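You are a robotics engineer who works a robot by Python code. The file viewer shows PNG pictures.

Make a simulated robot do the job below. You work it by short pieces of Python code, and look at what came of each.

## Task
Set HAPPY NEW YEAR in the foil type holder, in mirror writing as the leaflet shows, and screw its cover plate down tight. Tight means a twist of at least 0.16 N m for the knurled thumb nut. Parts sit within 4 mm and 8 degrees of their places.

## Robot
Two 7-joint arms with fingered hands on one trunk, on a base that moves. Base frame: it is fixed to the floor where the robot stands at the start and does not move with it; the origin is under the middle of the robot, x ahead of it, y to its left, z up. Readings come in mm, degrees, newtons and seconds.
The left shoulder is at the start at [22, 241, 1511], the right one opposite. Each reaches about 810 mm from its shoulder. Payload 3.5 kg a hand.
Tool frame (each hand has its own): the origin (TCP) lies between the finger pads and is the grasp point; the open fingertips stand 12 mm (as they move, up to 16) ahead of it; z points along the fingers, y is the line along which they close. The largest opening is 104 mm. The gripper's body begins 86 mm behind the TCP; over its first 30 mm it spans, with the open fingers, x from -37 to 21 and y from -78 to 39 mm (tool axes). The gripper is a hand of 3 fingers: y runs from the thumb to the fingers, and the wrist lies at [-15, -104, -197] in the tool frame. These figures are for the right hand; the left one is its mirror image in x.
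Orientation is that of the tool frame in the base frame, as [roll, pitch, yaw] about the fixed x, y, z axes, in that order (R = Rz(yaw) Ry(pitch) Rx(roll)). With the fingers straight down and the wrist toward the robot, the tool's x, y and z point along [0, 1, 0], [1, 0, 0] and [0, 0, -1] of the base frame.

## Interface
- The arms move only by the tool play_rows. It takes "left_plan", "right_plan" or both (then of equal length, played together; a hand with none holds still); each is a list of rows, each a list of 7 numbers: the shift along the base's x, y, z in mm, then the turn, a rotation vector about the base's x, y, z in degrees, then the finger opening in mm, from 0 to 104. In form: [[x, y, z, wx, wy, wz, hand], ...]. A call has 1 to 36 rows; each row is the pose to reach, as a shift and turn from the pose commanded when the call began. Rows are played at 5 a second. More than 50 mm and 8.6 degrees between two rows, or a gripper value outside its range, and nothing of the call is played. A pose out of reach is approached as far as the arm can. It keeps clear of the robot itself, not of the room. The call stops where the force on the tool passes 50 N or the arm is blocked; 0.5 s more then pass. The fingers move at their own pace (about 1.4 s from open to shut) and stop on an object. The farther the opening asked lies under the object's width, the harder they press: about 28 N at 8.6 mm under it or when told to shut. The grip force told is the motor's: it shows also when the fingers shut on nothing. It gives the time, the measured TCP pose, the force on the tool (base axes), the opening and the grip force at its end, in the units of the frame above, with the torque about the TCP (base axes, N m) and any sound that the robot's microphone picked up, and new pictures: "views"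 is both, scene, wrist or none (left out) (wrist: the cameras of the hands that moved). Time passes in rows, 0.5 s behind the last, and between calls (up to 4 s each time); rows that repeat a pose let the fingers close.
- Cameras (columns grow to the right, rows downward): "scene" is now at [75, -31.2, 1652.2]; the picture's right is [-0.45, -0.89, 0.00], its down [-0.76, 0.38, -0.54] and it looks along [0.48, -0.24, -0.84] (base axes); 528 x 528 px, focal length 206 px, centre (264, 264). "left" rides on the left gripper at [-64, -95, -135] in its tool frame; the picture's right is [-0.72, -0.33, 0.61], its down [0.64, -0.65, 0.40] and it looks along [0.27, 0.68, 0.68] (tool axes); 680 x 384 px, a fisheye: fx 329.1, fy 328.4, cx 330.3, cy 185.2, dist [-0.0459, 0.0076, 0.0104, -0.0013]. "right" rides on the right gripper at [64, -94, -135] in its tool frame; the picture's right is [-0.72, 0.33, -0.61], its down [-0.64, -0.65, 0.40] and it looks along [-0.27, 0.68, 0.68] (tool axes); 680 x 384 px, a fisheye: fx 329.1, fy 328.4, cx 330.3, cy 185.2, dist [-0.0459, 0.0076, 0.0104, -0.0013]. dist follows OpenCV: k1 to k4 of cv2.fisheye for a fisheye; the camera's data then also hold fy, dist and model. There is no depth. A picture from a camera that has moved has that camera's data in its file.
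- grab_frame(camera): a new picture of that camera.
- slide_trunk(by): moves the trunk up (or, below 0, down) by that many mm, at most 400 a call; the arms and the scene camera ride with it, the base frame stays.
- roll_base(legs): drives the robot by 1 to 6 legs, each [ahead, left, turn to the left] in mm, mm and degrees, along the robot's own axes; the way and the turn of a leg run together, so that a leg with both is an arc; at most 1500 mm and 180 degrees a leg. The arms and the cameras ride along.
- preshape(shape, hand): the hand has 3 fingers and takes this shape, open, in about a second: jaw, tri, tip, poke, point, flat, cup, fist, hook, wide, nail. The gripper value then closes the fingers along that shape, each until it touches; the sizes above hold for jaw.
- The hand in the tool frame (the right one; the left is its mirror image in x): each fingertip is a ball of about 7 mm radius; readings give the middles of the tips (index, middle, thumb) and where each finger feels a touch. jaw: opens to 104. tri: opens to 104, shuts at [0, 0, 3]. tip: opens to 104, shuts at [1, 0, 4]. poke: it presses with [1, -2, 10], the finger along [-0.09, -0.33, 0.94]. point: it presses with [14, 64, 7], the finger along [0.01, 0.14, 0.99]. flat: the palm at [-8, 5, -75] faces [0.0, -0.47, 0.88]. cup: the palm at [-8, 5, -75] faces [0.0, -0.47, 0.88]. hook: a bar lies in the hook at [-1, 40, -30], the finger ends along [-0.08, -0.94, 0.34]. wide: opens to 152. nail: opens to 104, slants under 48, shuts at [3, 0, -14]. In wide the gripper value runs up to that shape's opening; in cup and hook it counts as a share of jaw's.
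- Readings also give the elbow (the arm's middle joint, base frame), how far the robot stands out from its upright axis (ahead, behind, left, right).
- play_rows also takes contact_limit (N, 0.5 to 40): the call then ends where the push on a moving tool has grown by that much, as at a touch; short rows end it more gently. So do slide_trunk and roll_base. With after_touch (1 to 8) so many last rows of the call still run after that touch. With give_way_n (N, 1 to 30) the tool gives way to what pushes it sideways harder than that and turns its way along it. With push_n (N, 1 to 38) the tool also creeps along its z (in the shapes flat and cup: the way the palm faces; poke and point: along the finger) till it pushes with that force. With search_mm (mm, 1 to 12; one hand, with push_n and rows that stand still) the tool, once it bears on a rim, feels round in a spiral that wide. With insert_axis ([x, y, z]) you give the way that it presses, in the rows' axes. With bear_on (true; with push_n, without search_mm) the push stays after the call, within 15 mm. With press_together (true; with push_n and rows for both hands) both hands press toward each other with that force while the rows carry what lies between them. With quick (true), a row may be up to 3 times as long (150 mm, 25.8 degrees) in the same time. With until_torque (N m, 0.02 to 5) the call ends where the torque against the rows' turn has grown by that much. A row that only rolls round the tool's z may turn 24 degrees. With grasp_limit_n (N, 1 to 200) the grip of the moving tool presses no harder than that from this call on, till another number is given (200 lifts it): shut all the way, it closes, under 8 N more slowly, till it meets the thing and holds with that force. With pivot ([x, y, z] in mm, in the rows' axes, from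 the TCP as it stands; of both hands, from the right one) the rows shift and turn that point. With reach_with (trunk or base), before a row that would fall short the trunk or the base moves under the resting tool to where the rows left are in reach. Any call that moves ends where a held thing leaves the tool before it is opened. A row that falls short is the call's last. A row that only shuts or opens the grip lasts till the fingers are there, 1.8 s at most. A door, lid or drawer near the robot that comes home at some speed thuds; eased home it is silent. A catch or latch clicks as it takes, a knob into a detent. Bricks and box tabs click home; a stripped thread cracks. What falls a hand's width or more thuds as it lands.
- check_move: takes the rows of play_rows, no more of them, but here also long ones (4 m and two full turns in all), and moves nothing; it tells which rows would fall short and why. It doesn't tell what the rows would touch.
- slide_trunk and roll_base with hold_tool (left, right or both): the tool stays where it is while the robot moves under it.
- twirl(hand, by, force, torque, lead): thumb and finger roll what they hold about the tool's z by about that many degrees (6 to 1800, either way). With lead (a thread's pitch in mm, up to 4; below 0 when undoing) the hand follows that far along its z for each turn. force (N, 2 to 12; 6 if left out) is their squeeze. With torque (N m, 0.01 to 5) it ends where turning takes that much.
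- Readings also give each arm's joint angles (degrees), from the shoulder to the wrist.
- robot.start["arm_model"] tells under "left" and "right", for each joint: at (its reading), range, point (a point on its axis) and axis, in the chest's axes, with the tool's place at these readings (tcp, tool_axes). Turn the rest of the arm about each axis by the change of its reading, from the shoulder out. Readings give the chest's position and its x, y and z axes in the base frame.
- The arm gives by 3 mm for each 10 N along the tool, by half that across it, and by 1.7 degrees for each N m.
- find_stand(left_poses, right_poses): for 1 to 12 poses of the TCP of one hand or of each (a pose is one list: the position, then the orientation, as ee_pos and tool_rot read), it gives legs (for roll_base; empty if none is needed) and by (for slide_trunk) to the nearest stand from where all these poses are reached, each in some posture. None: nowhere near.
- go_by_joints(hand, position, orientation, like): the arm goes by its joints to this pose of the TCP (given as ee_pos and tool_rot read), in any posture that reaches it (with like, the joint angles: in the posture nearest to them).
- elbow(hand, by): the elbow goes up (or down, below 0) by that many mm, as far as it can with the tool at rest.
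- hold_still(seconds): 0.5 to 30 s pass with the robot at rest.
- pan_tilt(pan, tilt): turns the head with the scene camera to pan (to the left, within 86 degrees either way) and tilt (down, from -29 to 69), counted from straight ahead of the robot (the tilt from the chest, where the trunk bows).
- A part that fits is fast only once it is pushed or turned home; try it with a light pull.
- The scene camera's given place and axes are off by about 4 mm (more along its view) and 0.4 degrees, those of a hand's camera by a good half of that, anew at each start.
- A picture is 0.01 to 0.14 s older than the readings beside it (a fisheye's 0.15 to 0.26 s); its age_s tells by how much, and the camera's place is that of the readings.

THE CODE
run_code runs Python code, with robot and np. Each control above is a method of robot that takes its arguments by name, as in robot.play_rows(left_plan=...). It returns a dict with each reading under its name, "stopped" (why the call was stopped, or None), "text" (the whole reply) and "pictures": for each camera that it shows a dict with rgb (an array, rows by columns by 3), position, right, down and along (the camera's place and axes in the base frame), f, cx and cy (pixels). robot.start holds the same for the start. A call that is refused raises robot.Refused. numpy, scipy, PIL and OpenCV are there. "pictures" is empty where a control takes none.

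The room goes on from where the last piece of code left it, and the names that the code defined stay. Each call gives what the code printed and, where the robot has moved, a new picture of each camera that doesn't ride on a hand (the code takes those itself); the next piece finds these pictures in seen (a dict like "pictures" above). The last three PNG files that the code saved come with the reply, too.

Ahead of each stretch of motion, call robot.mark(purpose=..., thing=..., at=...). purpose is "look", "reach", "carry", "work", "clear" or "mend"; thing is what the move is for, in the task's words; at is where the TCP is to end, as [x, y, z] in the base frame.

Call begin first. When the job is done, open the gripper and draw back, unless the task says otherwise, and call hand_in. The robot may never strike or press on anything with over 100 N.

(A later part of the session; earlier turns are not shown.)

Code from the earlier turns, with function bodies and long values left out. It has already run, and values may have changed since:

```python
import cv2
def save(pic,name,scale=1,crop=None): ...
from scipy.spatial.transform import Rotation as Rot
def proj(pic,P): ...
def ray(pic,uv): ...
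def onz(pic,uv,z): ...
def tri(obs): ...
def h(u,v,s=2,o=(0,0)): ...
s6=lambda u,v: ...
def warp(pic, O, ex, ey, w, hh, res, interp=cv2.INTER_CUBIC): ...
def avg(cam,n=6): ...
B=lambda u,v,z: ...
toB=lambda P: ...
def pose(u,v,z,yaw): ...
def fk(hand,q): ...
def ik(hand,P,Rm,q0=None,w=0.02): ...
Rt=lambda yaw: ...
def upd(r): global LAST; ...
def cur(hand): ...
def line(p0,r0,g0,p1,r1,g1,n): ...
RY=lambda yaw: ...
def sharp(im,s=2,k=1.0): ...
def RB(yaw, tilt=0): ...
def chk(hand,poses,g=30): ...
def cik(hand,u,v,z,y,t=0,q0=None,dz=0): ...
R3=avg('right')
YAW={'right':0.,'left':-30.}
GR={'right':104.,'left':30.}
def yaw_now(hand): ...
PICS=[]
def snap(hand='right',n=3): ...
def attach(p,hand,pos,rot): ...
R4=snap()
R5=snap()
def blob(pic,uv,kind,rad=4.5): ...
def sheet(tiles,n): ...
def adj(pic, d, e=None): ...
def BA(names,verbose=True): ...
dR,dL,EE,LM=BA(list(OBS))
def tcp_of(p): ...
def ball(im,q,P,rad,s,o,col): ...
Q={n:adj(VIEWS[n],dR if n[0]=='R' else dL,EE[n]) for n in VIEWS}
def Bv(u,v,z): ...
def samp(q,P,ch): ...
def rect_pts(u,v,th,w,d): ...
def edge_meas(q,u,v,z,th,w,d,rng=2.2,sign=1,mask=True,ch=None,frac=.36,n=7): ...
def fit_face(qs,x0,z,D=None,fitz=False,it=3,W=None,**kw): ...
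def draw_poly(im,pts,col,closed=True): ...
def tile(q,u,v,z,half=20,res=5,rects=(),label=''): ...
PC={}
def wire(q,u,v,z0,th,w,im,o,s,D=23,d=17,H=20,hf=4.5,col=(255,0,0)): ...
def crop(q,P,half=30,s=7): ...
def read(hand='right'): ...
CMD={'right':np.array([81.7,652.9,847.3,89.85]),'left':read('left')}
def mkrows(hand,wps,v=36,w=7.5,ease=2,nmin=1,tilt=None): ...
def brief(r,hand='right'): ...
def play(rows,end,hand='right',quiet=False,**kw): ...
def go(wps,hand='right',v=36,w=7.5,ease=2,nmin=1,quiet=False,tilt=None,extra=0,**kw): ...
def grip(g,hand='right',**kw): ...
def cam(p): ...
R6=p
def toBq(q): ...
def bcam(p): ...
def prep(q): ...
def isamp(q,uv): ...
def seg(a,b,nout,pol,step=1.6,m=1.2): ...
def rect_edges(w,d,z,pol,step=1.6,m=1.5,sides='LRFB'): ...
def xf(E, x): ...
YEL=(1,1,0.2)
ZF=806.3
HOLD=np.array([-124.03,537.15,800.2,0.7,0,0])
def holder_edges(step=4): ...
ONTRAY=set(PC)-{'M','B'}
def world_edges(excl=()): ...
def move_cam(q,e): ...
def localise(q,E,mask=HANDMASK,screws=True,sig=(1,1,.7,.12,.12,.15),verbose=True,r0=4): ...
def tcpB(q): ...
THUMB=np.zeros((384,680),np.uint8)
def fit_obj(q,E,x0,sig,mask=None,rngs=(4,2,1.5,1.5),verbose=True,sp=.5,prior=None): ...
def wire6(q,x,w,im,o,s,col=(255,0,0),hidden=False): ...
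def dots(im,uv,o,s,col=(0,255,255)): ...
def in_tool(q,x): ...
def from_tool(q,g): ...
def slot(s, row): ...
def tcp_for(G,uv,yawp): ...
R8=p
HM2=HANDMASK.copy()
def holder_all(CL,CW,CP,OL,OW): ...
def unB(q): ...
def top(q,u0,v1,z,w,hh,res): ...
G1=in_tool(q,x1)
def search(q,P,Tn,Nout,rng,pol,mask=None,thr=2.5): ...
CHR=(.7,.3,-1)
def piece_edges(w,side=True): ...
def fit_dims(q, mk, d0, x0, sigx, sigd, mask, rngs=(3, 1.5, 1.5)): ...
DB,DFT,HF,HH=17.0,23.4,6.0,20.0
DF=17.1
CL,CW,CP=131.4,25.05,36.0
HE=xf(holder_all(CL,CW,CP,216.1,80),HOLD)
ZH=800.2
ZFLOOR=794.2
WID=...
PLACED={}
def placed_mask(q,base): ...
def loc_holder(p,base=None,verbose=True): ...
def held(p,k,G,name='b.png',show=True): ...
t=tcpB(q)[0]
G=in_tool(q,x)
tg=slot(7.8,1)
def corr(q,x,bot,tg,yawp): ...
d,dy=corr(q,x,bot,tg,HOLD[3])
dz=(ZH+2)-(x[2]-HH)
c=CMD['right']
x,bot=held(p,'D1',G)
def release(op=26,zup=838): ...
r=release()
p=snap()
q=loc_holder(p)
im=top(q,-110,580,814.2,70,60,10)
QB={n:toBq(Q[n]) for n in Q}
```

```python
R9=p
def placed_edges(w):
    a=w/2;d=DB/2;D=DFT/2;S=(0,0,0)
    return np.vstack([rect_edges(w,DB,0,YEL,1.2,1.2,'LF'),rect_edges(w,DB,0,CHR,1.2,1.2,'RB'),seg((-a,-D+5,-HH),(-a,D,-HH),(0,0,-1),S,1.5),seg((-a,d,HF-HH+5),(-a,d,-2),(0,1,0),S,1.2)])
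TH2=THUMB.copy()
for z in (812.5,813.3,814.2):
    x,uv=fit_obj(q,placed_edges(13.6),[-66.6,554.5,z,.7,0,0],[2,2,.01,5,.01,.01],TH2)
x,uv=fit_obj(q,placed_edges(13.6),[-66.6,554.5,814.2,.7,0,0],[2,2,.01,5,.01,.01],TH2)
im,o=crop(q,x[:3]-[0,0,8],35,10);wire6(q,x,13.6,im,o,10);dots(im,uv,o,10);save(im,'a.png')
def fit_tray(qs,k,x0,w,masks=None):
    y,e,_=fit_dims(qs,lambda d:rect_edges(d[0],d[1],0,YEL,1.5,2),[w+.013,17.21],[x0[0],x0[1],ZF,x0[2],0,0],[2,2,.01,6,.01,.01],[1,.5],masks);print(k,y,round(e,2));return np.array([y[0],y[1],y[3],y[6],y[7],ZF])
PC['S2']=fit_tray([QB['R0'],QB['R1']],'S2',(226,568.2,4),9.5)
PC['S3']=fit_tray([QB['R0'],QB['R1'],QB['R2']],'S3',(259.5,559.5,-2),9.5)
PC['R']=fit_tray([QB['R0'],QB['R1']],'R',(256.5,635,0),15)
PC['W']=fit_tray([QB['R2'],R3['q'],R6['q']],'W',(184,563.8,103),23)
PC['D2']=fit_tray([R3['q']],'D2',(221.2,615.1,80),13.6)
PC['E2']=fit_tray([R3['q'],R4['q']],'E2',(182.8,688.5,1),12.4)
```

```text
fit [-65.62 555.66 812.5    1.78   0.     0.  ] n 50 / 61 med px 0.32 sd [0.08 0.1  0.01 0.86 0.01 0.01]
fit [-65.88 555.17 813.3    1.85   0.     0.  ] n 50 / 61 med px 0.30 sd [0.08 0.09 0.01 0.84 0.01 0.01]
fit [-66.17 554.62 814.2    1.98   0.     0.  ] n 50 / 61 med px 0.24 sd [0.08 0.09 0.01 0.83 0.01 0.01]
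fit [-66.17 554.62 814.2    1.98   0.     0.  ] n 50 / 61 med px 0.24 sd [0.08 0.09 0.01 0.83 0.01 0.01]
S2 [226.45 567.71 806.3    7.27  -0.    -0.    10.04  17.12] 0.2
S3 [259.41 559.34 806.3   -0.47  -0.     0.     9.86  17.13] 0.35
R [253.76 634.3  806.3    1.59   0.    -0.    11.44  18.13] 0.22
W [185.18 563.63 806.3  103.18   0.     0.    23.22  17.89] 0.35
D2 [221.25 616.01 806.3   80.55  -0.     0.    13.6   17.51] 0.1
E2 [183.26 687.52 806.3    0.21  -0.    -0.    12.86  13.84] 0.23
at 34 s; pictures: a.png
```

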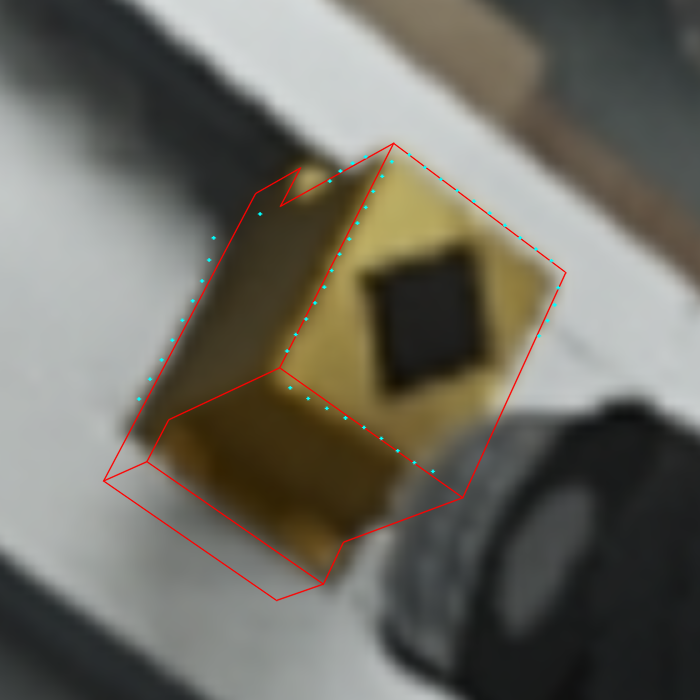

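```python
PC['R']=np.array([256.5,635,0,14.8,17,ZF]);PC['E2']=np.array([182.8,688.8,1,12.4,17,ZF]);PC['W'][2]=103.2
ONTRAY|={'S2','S3','R'}
GOFF=np.array([1.3,-0.6,-1.8])   # where the face's middle should lie in the tool frame
NAME=dict(D='diamond type',S='spacer')
nm=lambda k:NAME.get(k[0],'letter '+k[0])
RYB=lambda yaw:Rot.from_euler('xyz',[180,0,180+yaw],degrees=True)
def grasp_pose(k,yaw): x=PC[k];return np.r_[np.array([x[0],x[1],ZF])-RYB(yaw).apply(GOFF),yaw]
def reach(k,yaw=None,op=27,zt=838,via=None):
    yaw=PC[k][2] if yaw is None else yaw;g=grasp_pose(k,yaw);c=CMD['right']
    robot.mark(purpose='reach',thing=nm(k),at=B(*g[:3]).tolist())
    w=[(g[0],g[1],zt,yaw,op),(g[0],g[1],822,yaw,op,14),(g[0],g[1],g[2],yaw,op,9)]
    if via: w=via+w
    r=go(w);return look_grasp(k)
TH3=np.zeros((384,680),np.uint8)
cv2.fillPoly(TH3,[np.array([(680,150),(400,150),(345,225),(338,240),(336,262),(300,262),(286,268),(282,290),(290,330),(680,384)]).astype(np.int32)],1)
def tray_edges(excl=()):
    return np.vstack([xf(rect_edges(WID[k]+.1,DF,0,YEL,3,2.5),np.array([PC[k][0],PC[k][1],ZF,PC[k][2],0,0])) for k in ONTRAY if k not in excl])
def look_grasp(k):
    p=snap();q=bcam(p);E=np.vstack([tray_edges((k,)),xf(holder_edges(),HOLD)])
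    q=localise(q,E,placed_mask(q,HM2),sig=(1.5,1.5,1,.2,.2,.3),r0=5);p['q']=q;t=tcpB(q)[0]
    x0=PC[k];th=x0[2]+180*np.round((t[3]-x0[2])/180)
    x,uv=fit_obj(q,piece_edges(WID[k]),[x0[0],x0[1],ZF,th,0,0],[2,2,.01,5,.01,.01],TH3,rngs=(5,3,1.5,1.5))
    g=in_tool(q,x);dy=(x[3]-t[3]+180)%360-180;print('true tcp',t,'piece in tool',g[0],'dyaw %.1f'%dy,'map',x0[:3])
    im,o=crop(q,x[:3]-[0,0,8],45,8);im0=im.copy();wire6(q,x,WID[k],im,o,8);dots(im,uv,o,8);save(np.hstack([im,im0]),'a.png')
    global GX,GP;GX=x;GP=p;t[3]+=360*np.round((CMD['right'][3]-t[3])/360);CMD['right']=t[:4].copy();return p
p=reach('S2');save(p,'r.png',2)
```

```text
14 rows t 36.8 stop None | cmd [227.67 568.47 804.5    7.27] read [229.33 566.99 806.1    7.  ] rp [179.8, 0.0] F [0.5 0.1 0. ] T [ 0.01 -0.01  0.  ] w 26.5 g 0.0
loc e [-2.9   2.55 -0.66 -0.18 -0.57  0.06] n 174 0 med px 0.34 sd [0.37 0.22 0.32 0.09 0.11 0.06]
fit [226.03 569.51 806.3    7.11  -0.     0.  ] n 68 / 72 med px 0.40 sd [0.07 0.1  0.01 0.6  0.01 0.01]
true tcp [228.25 569.11 805.05   7.15   0.16  -0.39] piece in tool [ 2.15  0.68 -1.27] dyaw -0.0 map [226.45 567.71   7.27]
at 37 s; pictures: scene, a.png, r.png
```

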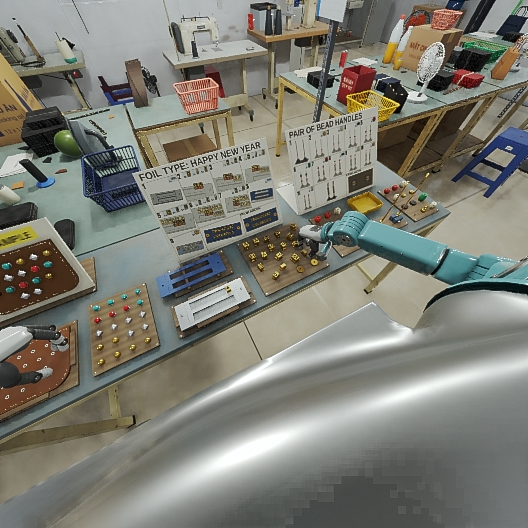

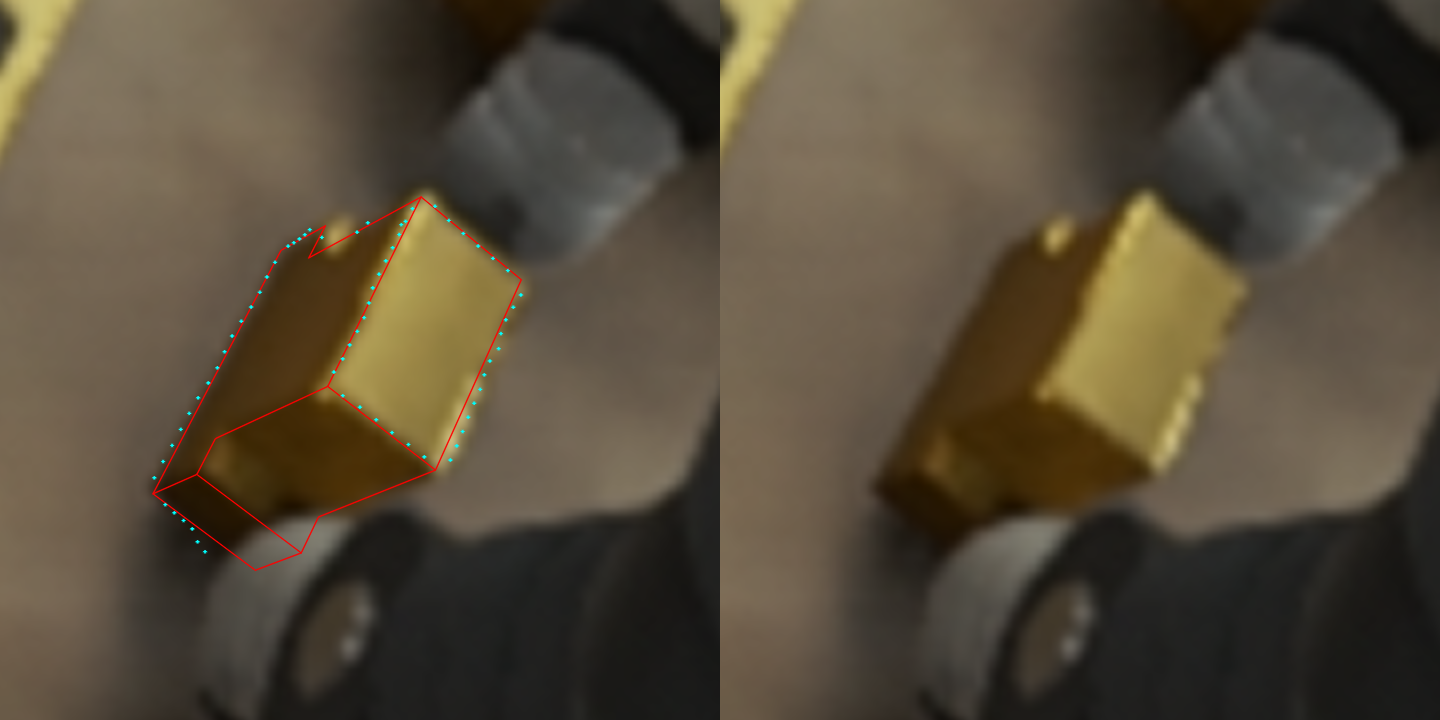

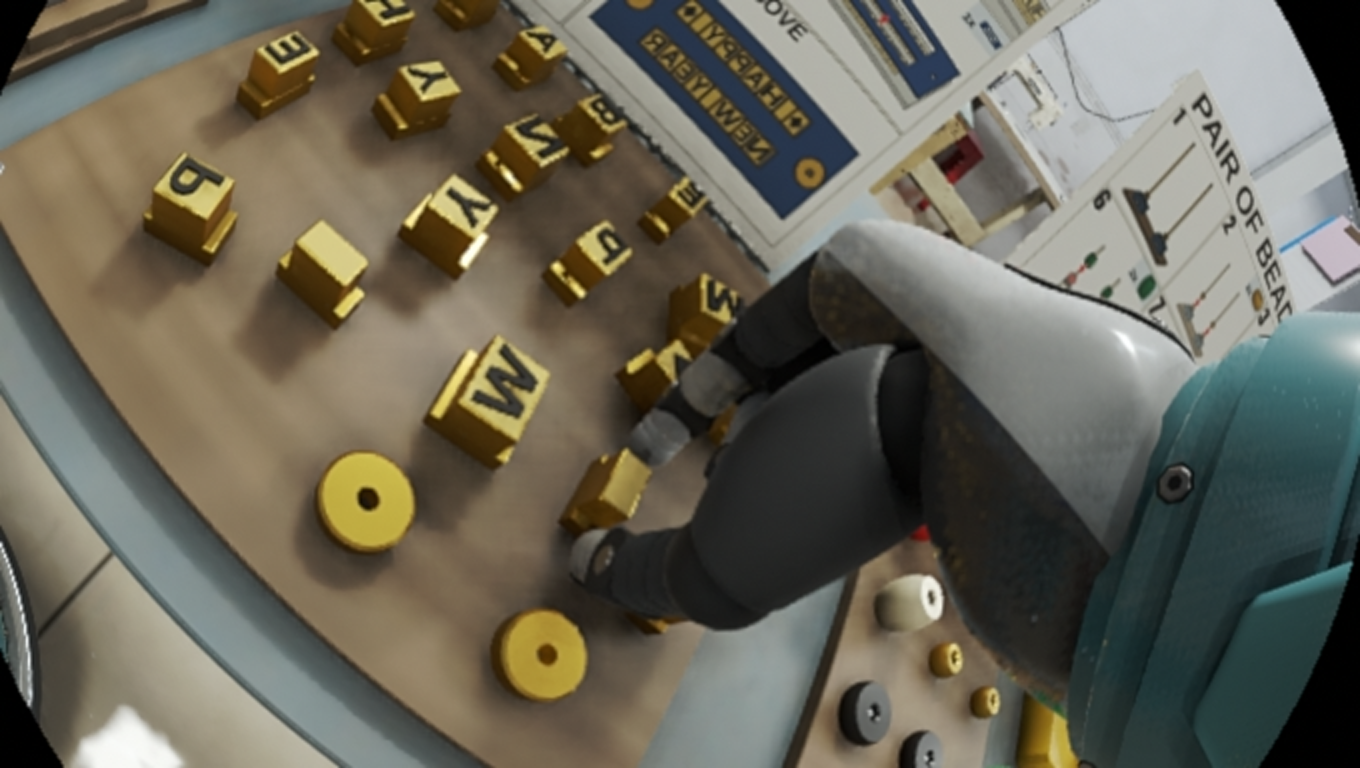

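```python
R10=p;q=p['q']
LEAF={k:toB(LM[k]) for k in('l0','l1','l2','l3')}
A=np.array([[1,x[2]] for x in LEAF.values()]);cf=np.linalg.lstsq(A,np.array([x[1] for x in LEAF.values()]),rcond=None)[0];print(cf)
upB=np.array([0,cf[1],1]);upB/=np.linalg.norm(upB)
im=np.ascontiguousarray(warp(q,np.array([70,LEAF['l3'][1],LEAF['l3'][2]])+upB*35,[1,0,0],-upB,160,70,6))
# exact rectification by the plate's corners
def corner_fit():
    cs=[h(590,20),h(783,218),h(859,153)]
save(sharp(im,4,.8),'a.png',1.7)
```

```text
[356.45   0.49]
at 37 s; pictures: a.png
```

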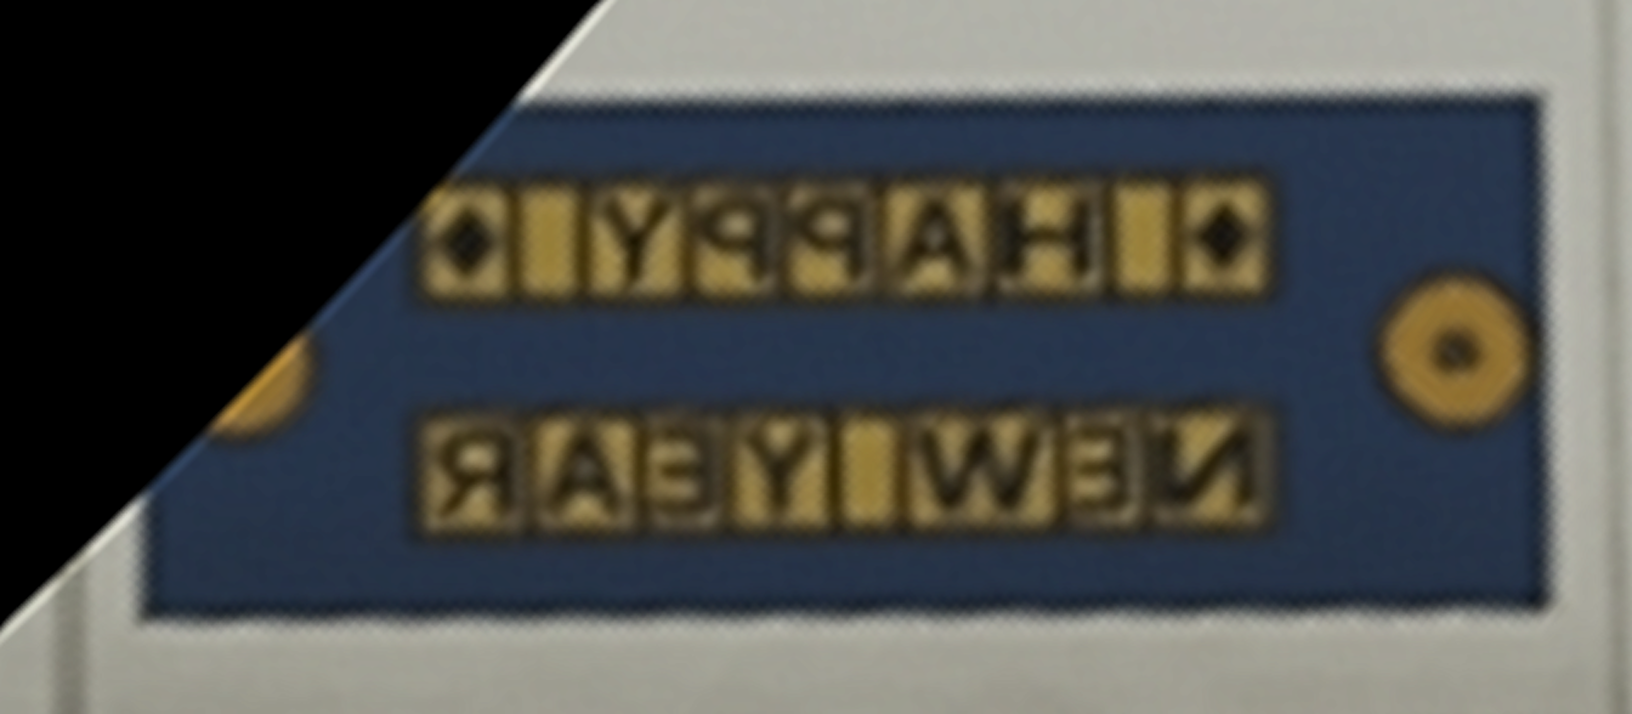

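```python
WID.update(D1=13.9,D2=13.9,S1=9.9,S2=9.9,S3=9.9,H=17.6,A1=16.5,A2=16.5,P1=13.8,P2=13.8,Y1=15.2,Y2=15.2,N=18.4,E1=12.6,E2=12.6,W=23.2,R=16.3)
DB,DFT=17.2,23.6
def close(k,lim=14,tol=.7):
    global G,GP2
    c=CMD['right'];dy=(GX[3]-c[3]+180)%360-180
    if abs(dy)<2: dy=0
    g=GX[:3]-RYB(c[3]+dy).apply(GOFF);d=g-c[:3]
    if np.linalg.norm(d)<tol: d=d*0
    row=[*map(float,B(*d)),0,0,float(dy)]
    rows=([row+[GR['right']-4]] if np.linalg.norm(d)>1.5 or dy else [])+[row+[0.]]*2
    if len(rows)==2 and not d.any(): rows=rows[:1]
    r=play(rows,[*(c[:3]+d),c[3]+dy,0],grasp_limit_n=lim)
    if r['right_grasp_force']<lim-4: r=grip(0)
    p=snap();q=localise(bcam(p),np.vstack([tray_edges((k,)),xf(holder_edges(),HOLD)]),placed_mask(bcam(p),HM2),sig=(1.5,1.5,1,.2,.2,.3),r0=5,verbose=False);p['q']=q;t=tcpB(q)[0]
    x0=np.r_[(t[:3]+RYB(t[3]).apply([GX_x(GP),-.6,0]))[:2],ZF,t[3],0,0]
    x,uv=fit_obj(q,piece_edges(WID[k]),x0,[2,2,.01,5,1,1.5],THUMB,verbose=False);G=in_tool(q,x);GP2=p
    print('held',G[0],'yaw in tool %.1f'%((x[3]-t[3]+180)%360-180),'tilt',x[4:],'tcp',t,'tips',r['right_fingertips'][0],r['right_fingertips'][2])
    t[3]+=360*np.round((CMD['right'][3]-t[3])/360);CMD['right']=t[:4].copy();ONTRAY.discard(k)
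    G=(G[0],RYB(0).inv()*Rot.from_euler('z',-.5,degrees=True))
    return r
GX_x=lambda p:1.4
HOV=np.array([1.2,-0.8,-0.8])   # learnt: command minus where the hand arrives
def carry(k,s,row,yawp=0,left=3.0,zb=ZH+4,zt=848,via=None):
    global TG,ARR
    TG=slot(s,row);t=tcp_for(G,TG-[left,0,0],HOLD[3]+yawp);t[2]+=360*np.round((yawp-t[2])/360);z=zb+HH+G[0][2];c=CMD['right']
    robot.mark(purpose='carry',thing=nm(k),at=B(t[0]+left,t[1],812.5).tolist());ARR=np.r_[t[:2],z]
    w=[(c[0],c[1],c[2]+12,c[3],0,9),(c[0],c[1],zt,c[3],0,20)]+(via or [])+[(t[0],t[1],zt,t[2],0),(t[0],t[1],z,t[2],0,10)]
    r=go(w);return look_place(k,yawp)
def look_place(k,yawp=0):
    global PX,PB,PD,PDY,PP
    p=snap();q=loc_holder(p);PX,PB=held(p,k,G);t=tcpB(q)[0];t[3]+=360*np.round((CMD['right'][3]-t[3])/360)
    PD,PDY=corr(q,PX,PB,TG,HOLD[3]);print('true tcp',t,'true-cmd',t[:4]-CMD['right'],'in tool',in_tool(q,PX)[0],'| bottom',PB,'corr',PD,round(PDY,2));CMD['right']=t[:4].copy();PP=p;return p
r=close('S2');p=carry('S2',20.0,1)
```

```text
3 rows t 38.1 stop None | cmd [227.24 570.27 804.5    7.15] read [228.79 570.03 806.9    7.  ] rp [179.8, 0.0] F [-0.1  0.1  0.1] T [ 0.02 -0.01  0.  ] w 18.1 g 14.5 right_touch: [[2.0, 9.1, 3.1], -, [0.4, -9.3, 2.3]]
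held [ 1.    1.64 -1.37] yaw in tool 1.2 tilt [-1.95 -0.81] tcp [227.07 570.81 804.94   7.21   0.19  -0.46] tips [1.5, 13.1, 2.7] [0.6, -14.1, 1.9]
16 rows t 41.8 stop None | cmd [-80.51 554.09 822.83   1.2 ] read [-78.93 552.15 823.6    1.1 ] rp [179.8, -0.4] F [-0.2 -1.2  0.2] T [0.   0.02 0.  ] w 17.2 g 13.8 right_touch: [[-0.3, 9.8, 3.5], -, [0.7, -8.2, 2.1]]
loc e [-0.34  1.03  0.55 -0.21 -0.    0.2 ] n 229 0 med px 0.09 sd [0.47 0.32 0.28 0.12 0.11 0.06]
fit [-82.31 554.82 824.6    1.77  -4.28   0.76] n 63 / 75 med px 0.37 sd [0.11 0.17 0.15 0.52 0.71 0.4 ]
true tcp [-81.29 552.54 823.23   1.42  -0.16   0.33] true-cmd [-0.77 -1.56  0.4   0.22] in tool [ 0.97  2.31 -1.37] | bottom [-82.51 553.44 806.15] corr [3.94 2.25] -1.07
at 42 s; pictures: scene, b.png
```

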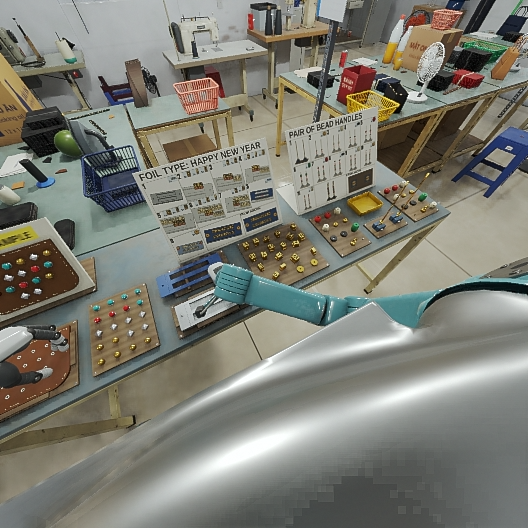

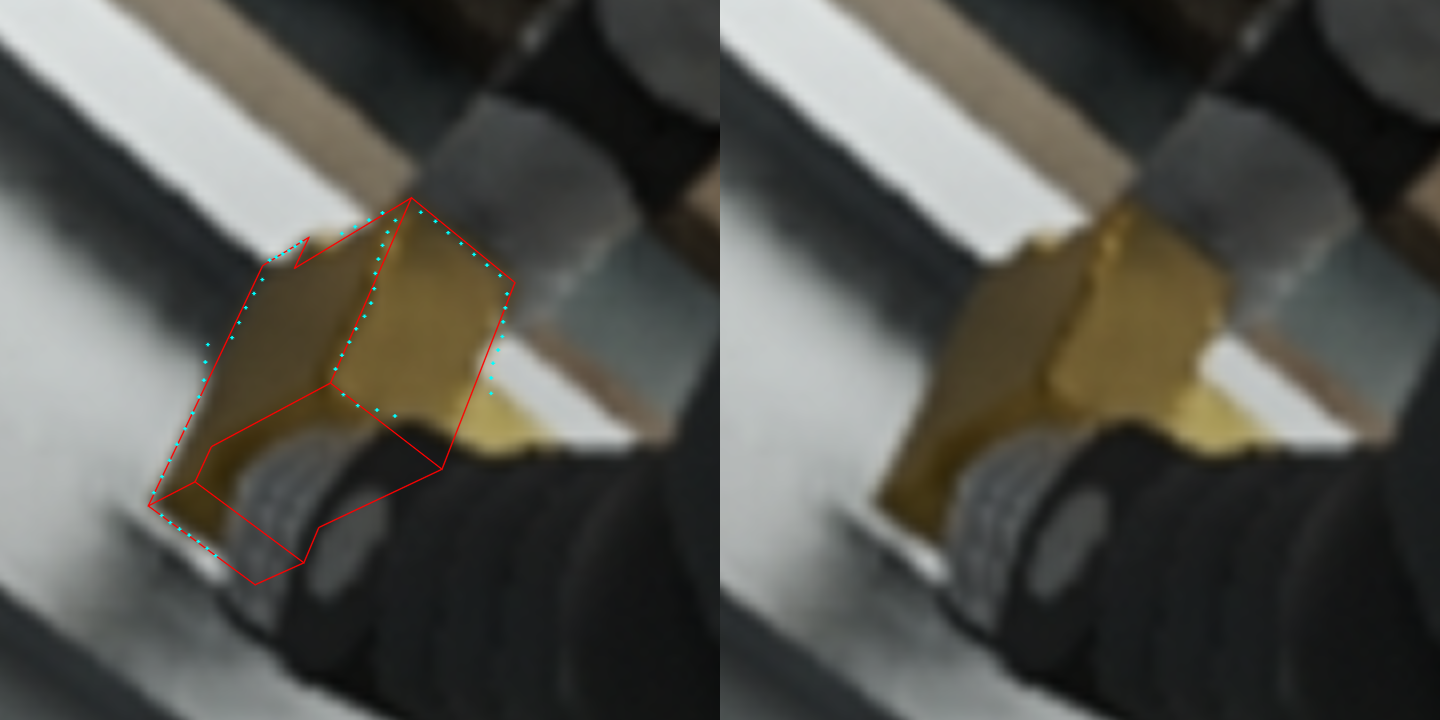

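```python
def insert(k,d=None,dy=None,ub=.2,vb=0,show=True):
    d=PD if d is None else d;c=CMD['right']
    if dy is None: dy=float(np.clip(.5*PDY+.5*((HOLD[3]+.5-c[3]+90)%180-90),-6,6))
    zb=PX[2]-HH;z=lambda b:c[2]+b-zb;u=c[0]+d[0]+ub;v=c[1]+d[1]+vb;y=c[3]+dy
    w=[(u-.8,v,z(min(zb-.3,ZH+2.6)),y,0,2.5),(u-.6,v,z(ZH-1.5),y,0,1.5),(u,v,z(ZFLOOR+1.5),y,0,1.5),(u,v,z(ZFLOOR-1.3),y,0,1.4)]
    r=go(w,ease=0,contact_limit=2.5,quiet=True);print('stop' if r['stopped'] else 'no stop',read(),'F',toB(np.array(r['right_contact_force'])),r.get('right_touch'))
    global SX
    p=snap();q=loc_holder(p,verbose=False);t=tcpB(q)[0];t[3]+=360*np.round((y-t[3])/360);CMD['right']=t[:4].copy()
    g=in_tool(PP['q'],PX);SX=from_tool(q,g);bot=SX[:3]+Rot.from_euler('ZXY',SX[3:],degrees=True).apply([0,0,-HH+1.5])
    print('true tcp',t,'face',SX[:4],'off target',bot[:2]-TG[:2],'above floor %.1f'%(SX[2]-HH-ZFLOOR))
    im,o=crop(q,SX[:3]-[0,0,8],45,8);im0=im.copy();wire6(q,SX,WID[k],im,o,8);save(np.hstack([im,im0]),'c.png')
    return SX[2]-HH-ZFLOOR<1.6
ok=insert('S2');print(ok)
```

```text
no stop [-75.33 554.14 812.9    0.7 ] F [-0.34 -0.47  0.1 ] [[-0.7, 10.6, 3.1], None, [0.2, -7.4, 2.2]]
true tcp [-77.09 555.13 813.71   0.9   -0.36  -0.14] face [-78.1  557.43 815.06   1.22] off target [0.39 0.27] above floor 0.9
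True
at 44 s; pictures: scene, c.png
```

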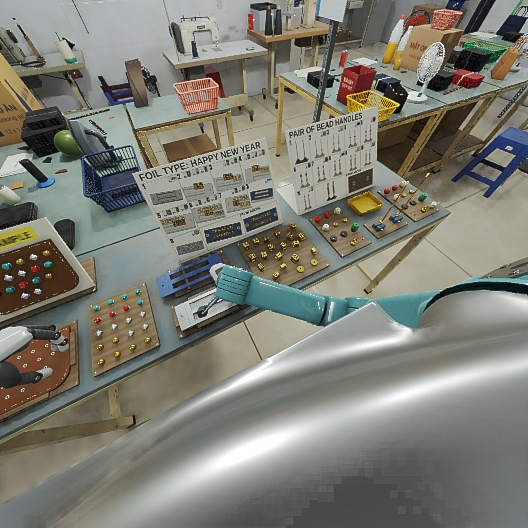

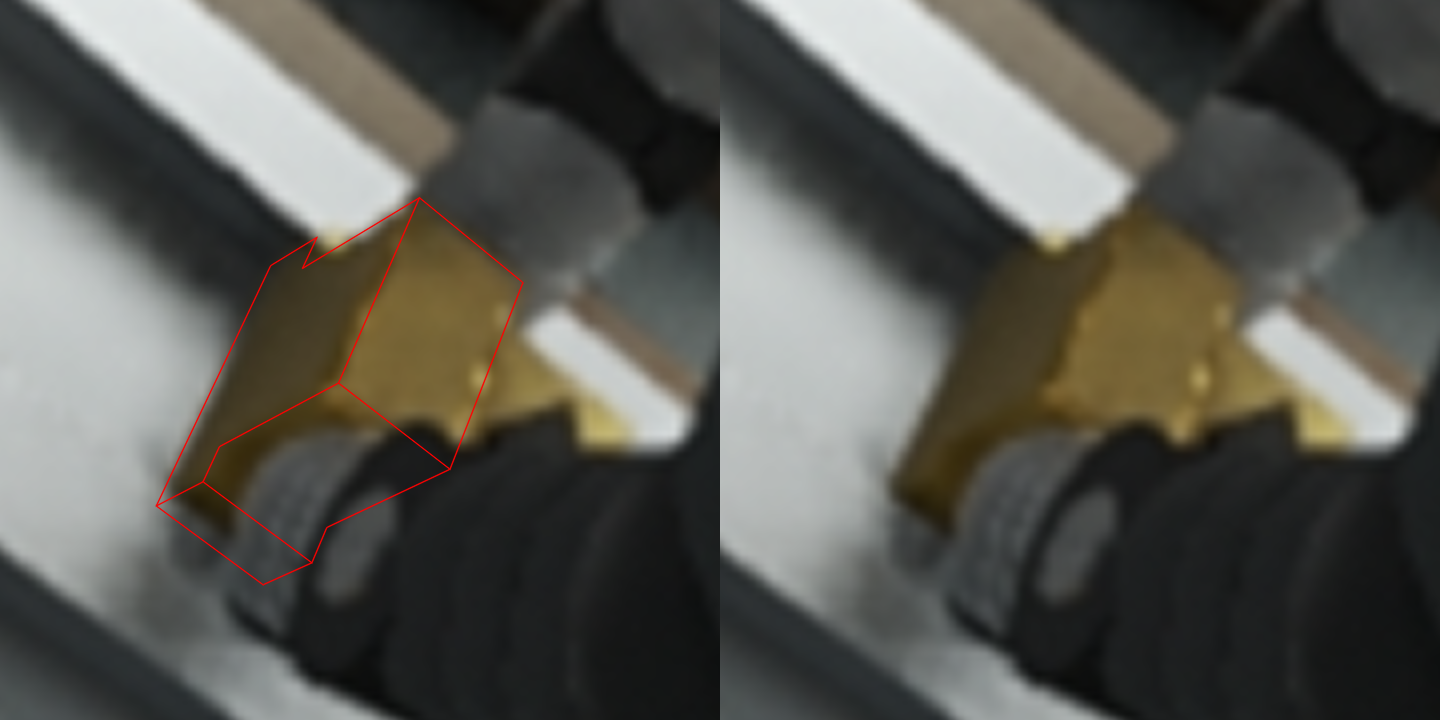

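```python
def leave(k,op=26,name='c.png'):
    PLACED[k]=np.r_[TG[0],TG[1],813.8,HOLD[3],0,0]
    r=release(op);p=snap();q=loc_holder(p,verbose=False);t=tcpB(q)[0];t[3]+=360*np.round((CMD['right'][3]-t[3])/360);CMD['right']=t[:4].copy()
    flip=180*round(t[3]/180)
    x,uv=fit_obj(q,placed_edges(WID[k]) if not flip else rect_edges(WID[k],DB,0,YEL,1.2,1.2),[TG[0],TG[1],813.8,HOLD[3],0,0],[1.5,1.5,.01,3,.01,.01],THUMB,rngs=(3,1.5,1.5),verbose=False)
    print('placed',k,x[:4],'off',x[:2]-TG[:2],'tcp',t);PLACED[k]=x
    im=top(q,-200,575,813.8,150,75,7)
    for kk,y in PLACED.items():
        c,ex,ey=rect_pts(y[0],y[1],y[3],0,0);pp=np.array([c+sx*WID[kk]/2*ex+sy*DB/2*ey for sx,sy in((1,1),(1,-1),(-1,-1),(-1,1))]);draw_poly(im,np.c_[(pp[:,0]+200)*7-.5,(575-pp[:,1])*7-.5],(255,0,0))
    save(im,name);return p
p=leave('S2');p=reach('H')
```

```text
7 rows t 46.6 stop None | cmd [-77.09 555.13 838.     0.9 ] read [-74.2 554.3 837.7   0.7] rp [-179.9, 0.1] F [-0.1  0.2 -0.1] T [ 0.01  0.   -0.01] w 28.3 g 0.1
placed S2 [-78.22 555.17 813.8    3.23] off [ 0.34 -0.54] tcp [-76.62 554.62 835.55   0.92  -0.34  -0.06]
10 rows t 48.9 stop None | cmd [ 56.13 634.29 804.5    0.89] read [ 57.57 635.65 805.3    0.7 ] rp [-179.8, 0.1] F [ 0.2 -0.   0.8] T [-0.03 -0.    0.  ] w 28.5 g 0.2
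loc e [-2.55  2.13 -0.81 -0.12 -0.16  0.25] n 59 4 med px 0.27 sd [0.29 0.3  0.38 0.13 0.08 0.04]
fit [ 55.52 633.87 806.3    1.82  -0.    -0.  ] n 68 / 97 med px 0.33 sd [0.08 0.13 0.01 0.77 0.01 0.01]
true tcp [ 54.64 636.98 804.56   0.99  -0.23  -0.15] piece in tool [-0.83 -3.13 -1.72] dyaw 0.8 map [ 54.84 633.67   0.89]
at 49 s; pictures: scene, c.png, a.png
```

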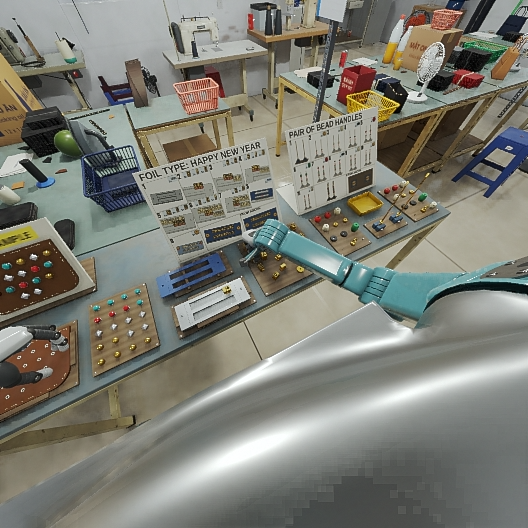

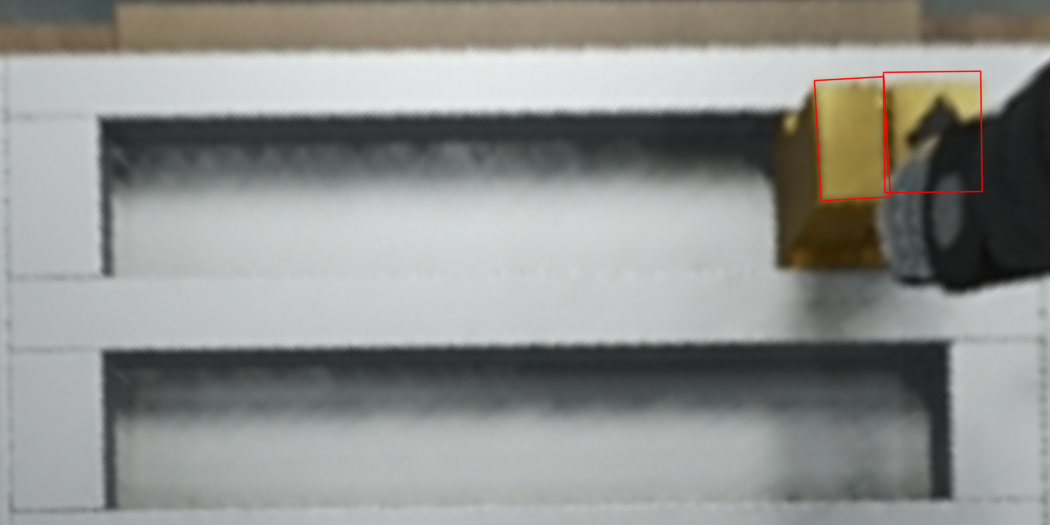

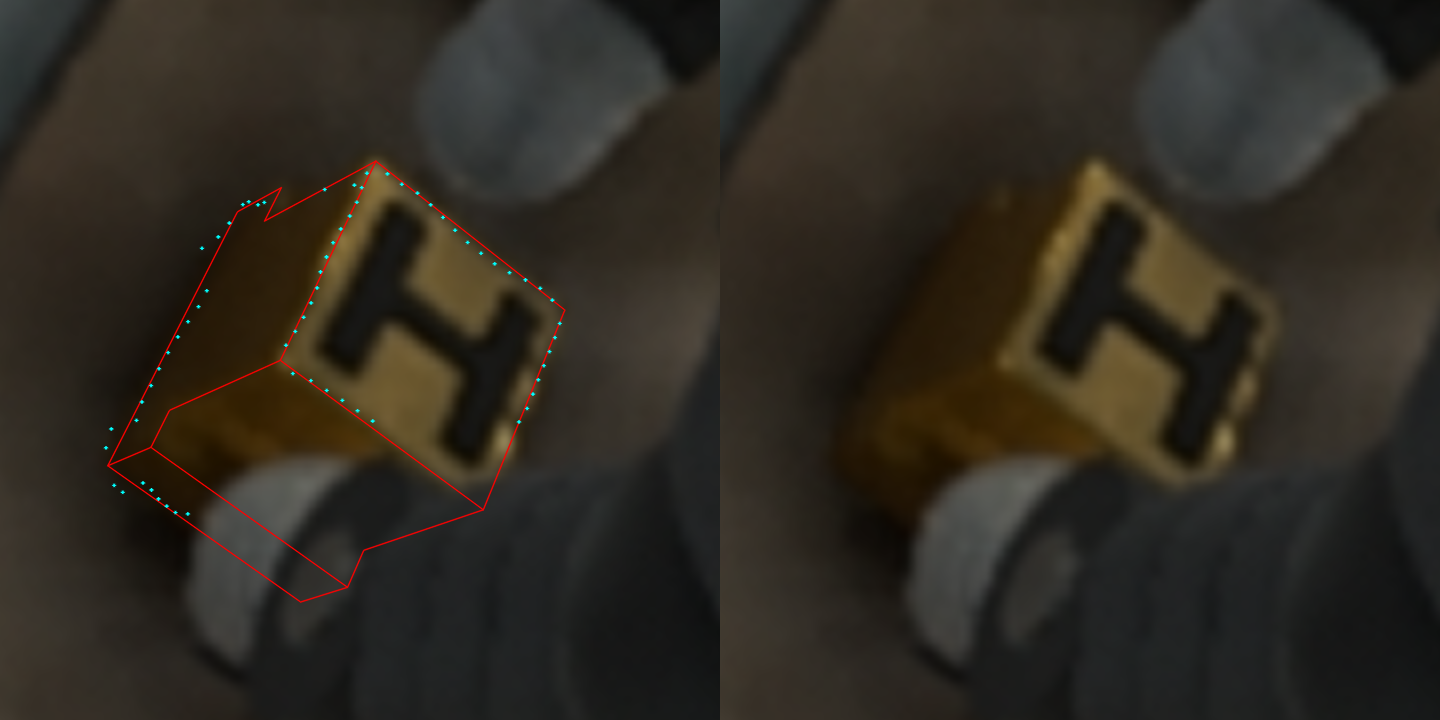

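```python
INT={'right':np.array([57.75,634.73,803.75,0.75])};STOPPED=[False]
def play(rows,end,hand='right',quiet=False,**kw):
    c0=CMD[hand].copy();r=upd(robot.play_rows(**{hand+'_plan':rows},**kw))
    YAW[hand]=end[3];GR[hand]=end[4];CMD[hand]=np.array(end[:4],float)
    if hand in INT: INT[hand]=INT[hand]+CMD[hand]-c0
    if r['stopped'] or 'push_n' in kw:
        CMD[hand]=read(hand)
        if hand in INT: INT[hand][2]=read(hand)[2]-.7
    if not quiet: print(len(rows),'rows',end=' ');brief(r,hand)
    return r
def rebase(yaw):
    print('   last true-int',CMD['right']-INT['right'])
    CMD['right']=INT['right']+np.r_[np.array([-.6,.6,.8])+RYB(yaw).apply([1.3,0,0]),.1]
_reach=reach
def reach(k,yaw=None,**kw):
    rebase(PC[k][2] if yaw is None else yaw);return _reach(k,yaw,**kw)
_carry=carry
def carry(k,s,row,yawp=0,**kw):
    rebase(yawp);return _carry(k,s,row,yawp,**kw)
r=close('H');p=carry('H',33.9,1)
```

```text
3 rows t 50.8 stop None | cmd [ 56.81 634.49 804.5    0.99] read [ 60.12 633.27 806.6    0.7 ] rp [-179.9, 0.1] F [0.7 0.4 0.5] T [0.03 0.01 0.  ] w 13.8 g 13.1 right_touch: [[1.6, 8.1, 3.7], -, [1.1, -11.2, 2.8]]
held [ 2.24 -0.12 -2.52] yaw in tool 2.0 tilt [-1.7   0.87] tcp [ 57.2  634.17 803.78   0.96  -0.12  -0.19] tips [0.7, 12.6, 4.1] [-0.4, -14.8, 3.3]
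   last true-int [-2.72  1.93  0.1   0.21]
13 rows t 53.9 stop None | cmd [-93.22 555.7  821.68   1.2 ] read [-91.93 555.26 822.6    1.1 ] rp [179.9, -0.2] F [-0.4  0.1 -0.1] T [ 0.    0.   -0.01] w 13.7 g 14.3 right_touch: [[0.7, 8.0, 4.7], -, [0.8, -9.8, 3.3]]
loc e [-0.15  1.55  1.91 -0.44 -0.11  0.22] n 215 0 med px 0.09 sd [0.46 0.38 0.33 0.15 0.11 0.06]
fit [-95.61 554.9  825.07   2.85  -2.42   1.3 ] n 78 / 97 med px 0.33 sd [0.1  0.18 0.15 0.52 0.75 0.36]
true tcp [-93.3  555.19 822.52   1.32  -0.22   0.2 ] true-cmd [-0.08 -0.51  0.84  0.12] in tool [ 2.32 -0.25 -2.55] | bottom [-95.98 554.1  806.6 ] corr [3.57 1.34] -2.15
at 54 s; pictures: scene, b.png
```

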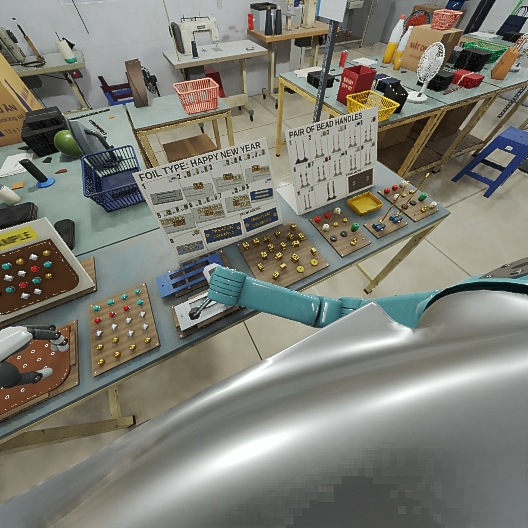

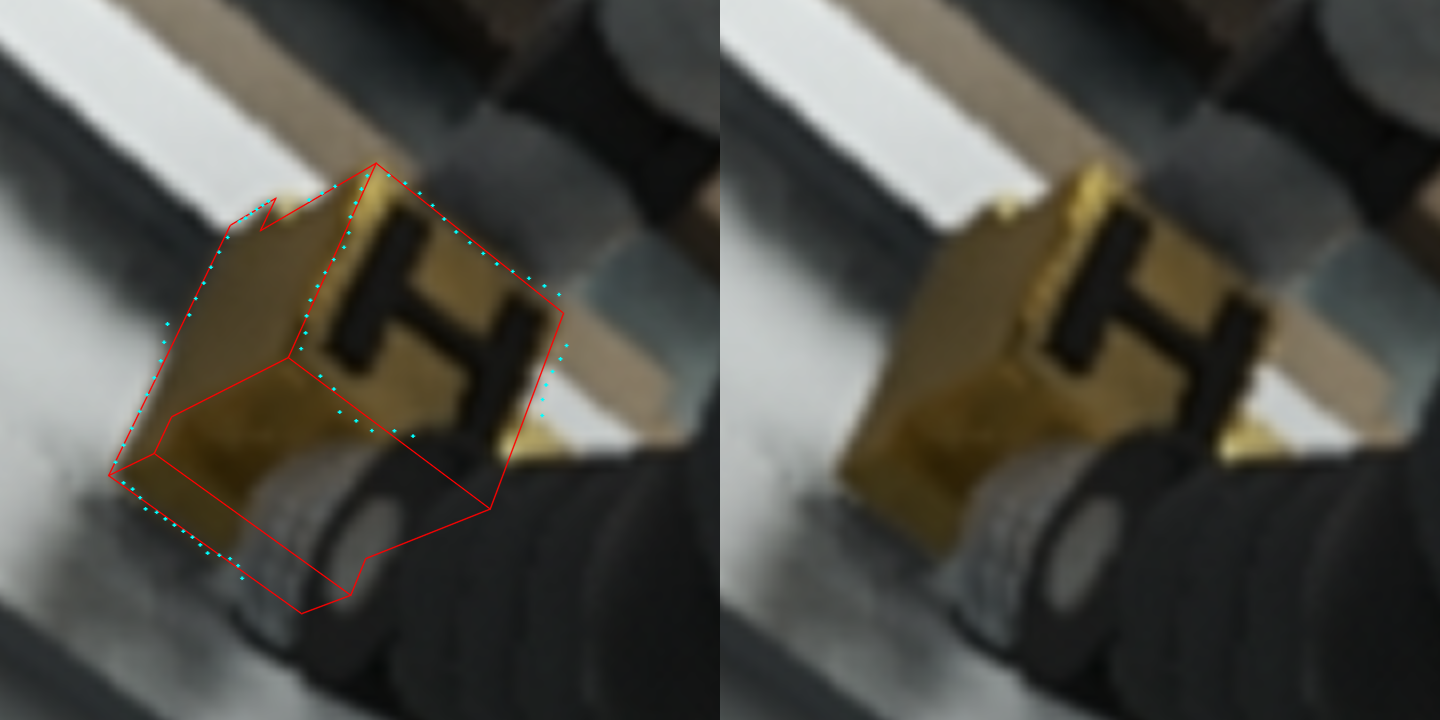

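```python
def insert(k,d=None,dy=None,ub=0.,vb=0,deep=2.5):
    d=PD if d is None else d;c=CMD['right']
    if dy is None: dy=float(np.clip(.7*PDY+.3*((HOLD[3]-.5-c[3]+90)%180-90),-6,6))
    zb=PX[2]-HH;z=lambda b:c[2]+b-zb;u=c[0]+d[0]+ub;v=c[1]+d[1]+vb;y=c[3]+dy
    w=[(u-.8,v,z(min(zb-.3,ZH+2.4)),y,0,2.5),(u-.6,v,z(ZH-2),y,0,1.5),(u,v,z(ZFLOOR+1),y,0,1.6),(u,v,z(ZFLOOR-deep),y,0,1.6)]
    r=go(w,ease=0,contact_limit=2.5,quiet=True);print('stop' if r['stopped'] else 'no stop',read(),'F',toB(np.array(r['right_contact_force'])),r.get('right_touch'))
    return check_seat(k,y)
def check_seat(k,y):
    global SX
    p=snap();q=loc_holder(p,verbose=False);t=tcpB(q)[0];t[3]+=360*np.round((y-t[3])/360);CMD['right']=t[:4].copy()
    g=in_tool(PP['q'],PX);SX=from_tool(q,g);bot=SX[:3]+Rot.from_euler('ZXY',SX[3:],degrees=True).apply([0,0,-HH+1.5])
    print('true tcp',t,'face',SX[:4],'off target',bot[:2]-TG[:2],'above floor %.1f'%(SX[2]-HH-ZFLOOR))
    im,o=crop(q,SX[:3]-[0,0,8],45,6);im0=im.copy();wire6(q,SX,WID[k],im,o,6);save(np.hstack([im,im0]),'b.png')
    return SX[2]-HH-ZFLOOR<1.6
ok=insert('H',vb=.1);print(ok)
```

```text
stop [-88.41 557.97 812.6   -0.7 ] F [ 0.68 -0.58  0.6 ] [[-0.2, 8.9, 5.6], None, [0.9, -9.9, 2.7]]
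true tcp [-89.89 556.87 811.78  -0.46  -0.18   0.17] face [-92.21 556.65 814.34   1.08] off target [-0.15  0.34] above floor 0.1
True
at 56 s; pictures: scene, b.png
```

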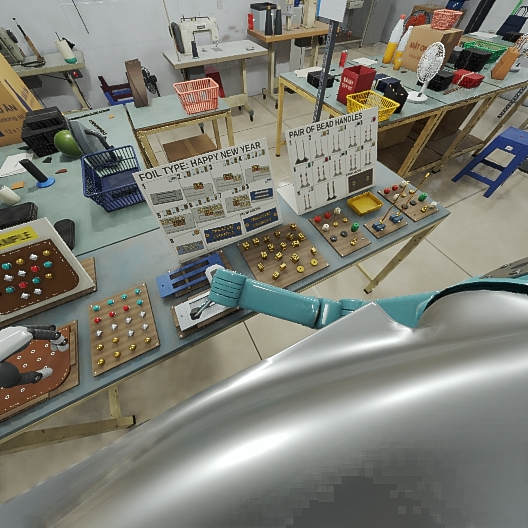

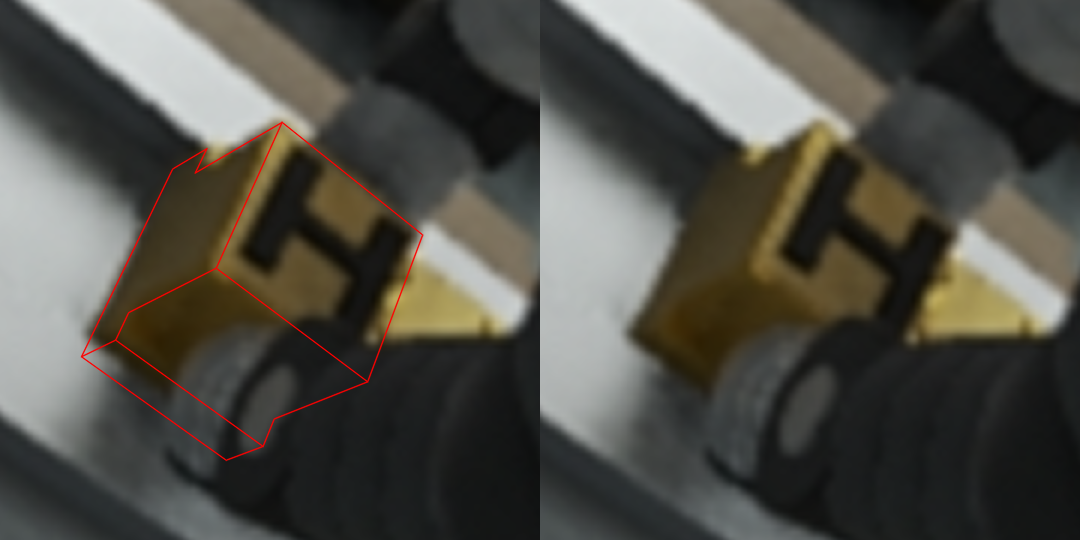

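```python
p=leave('H')
BLU=(-1,-.2,1)
def cover_edges(OL,OW,WL,WW,WP,step=4):
    o=rect_edges(OL,OW,0,BLU,step,4);w=rect_edges(WL,WW,0,tuple(-np.array(BLU)),step,2.5,'FRL')
    w=rect_edges(WL,WW,0,tuple(-np.array(BLU)),step,2.5)
    return np.vstack([o,w+np.r_[0,WP/2,np.zeros(10)],w-np.r_[0,WP/2,np.zeros(10)]])
qs=[R3['q'],R4['q'],R5['q'],R8['q'],p['q']]+[x['q'] for x in PICS if 'q' in x and abs(x['q']['position'][0]+8)<10][:1]
y,e,_=fit_dims(qs,lambda d:cover_edges(*d),[216.11,80.01,132.01,19.51,36.01],[-154.4,665,801.3,1,0,0],[3,3,3,2,1,1],[2,2,3,3,1],HM2,rngs=(4,2,1.5));print(y,e)
COV=y[:6].copy()
ims=[]
for c in (R3['q'],p['q'],qs[-1],R4['q']):
    im=top(c,-275,715,COV[2],240,100,3.5)
    for P in xf(cover_edges(*y[6:]),COV): cv2.circle(im,(int(((P[0]+275)*3.5-.5)*16),int(((715-P[1])*3.5-.5)*16)),14,(255,0,0),-1,cv2.LINE_AA,4)
    ims.append(im)
save(sheet(ims,2),'a.png');save(qs[-1],'r.png',2)
```

```text
7 rows t 58.8 stop None | cmd [-89.89 556.87 838.    -0.46] read [-86.07 557.35 839.1   -0.7 ] rp [179.9, -0.2] F [-0.7  0.6  0.4] T [ 0.   -0.03  0.02] w 25.2 g 0.1
placed H [-93.06 555.1  813.8    1.8 ] off [-0.61 -0.43] tcp [-89.55 556.6  836.42  -0.45  -0.13   0.22]
[-154.26  664.5   801.29    1.23    0.22    0.45  215.63   79.39  134.24   20.87   35.88] 0.14891402716251345
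at 59 s; pictures: scene, c.png, a.png, r.png
```

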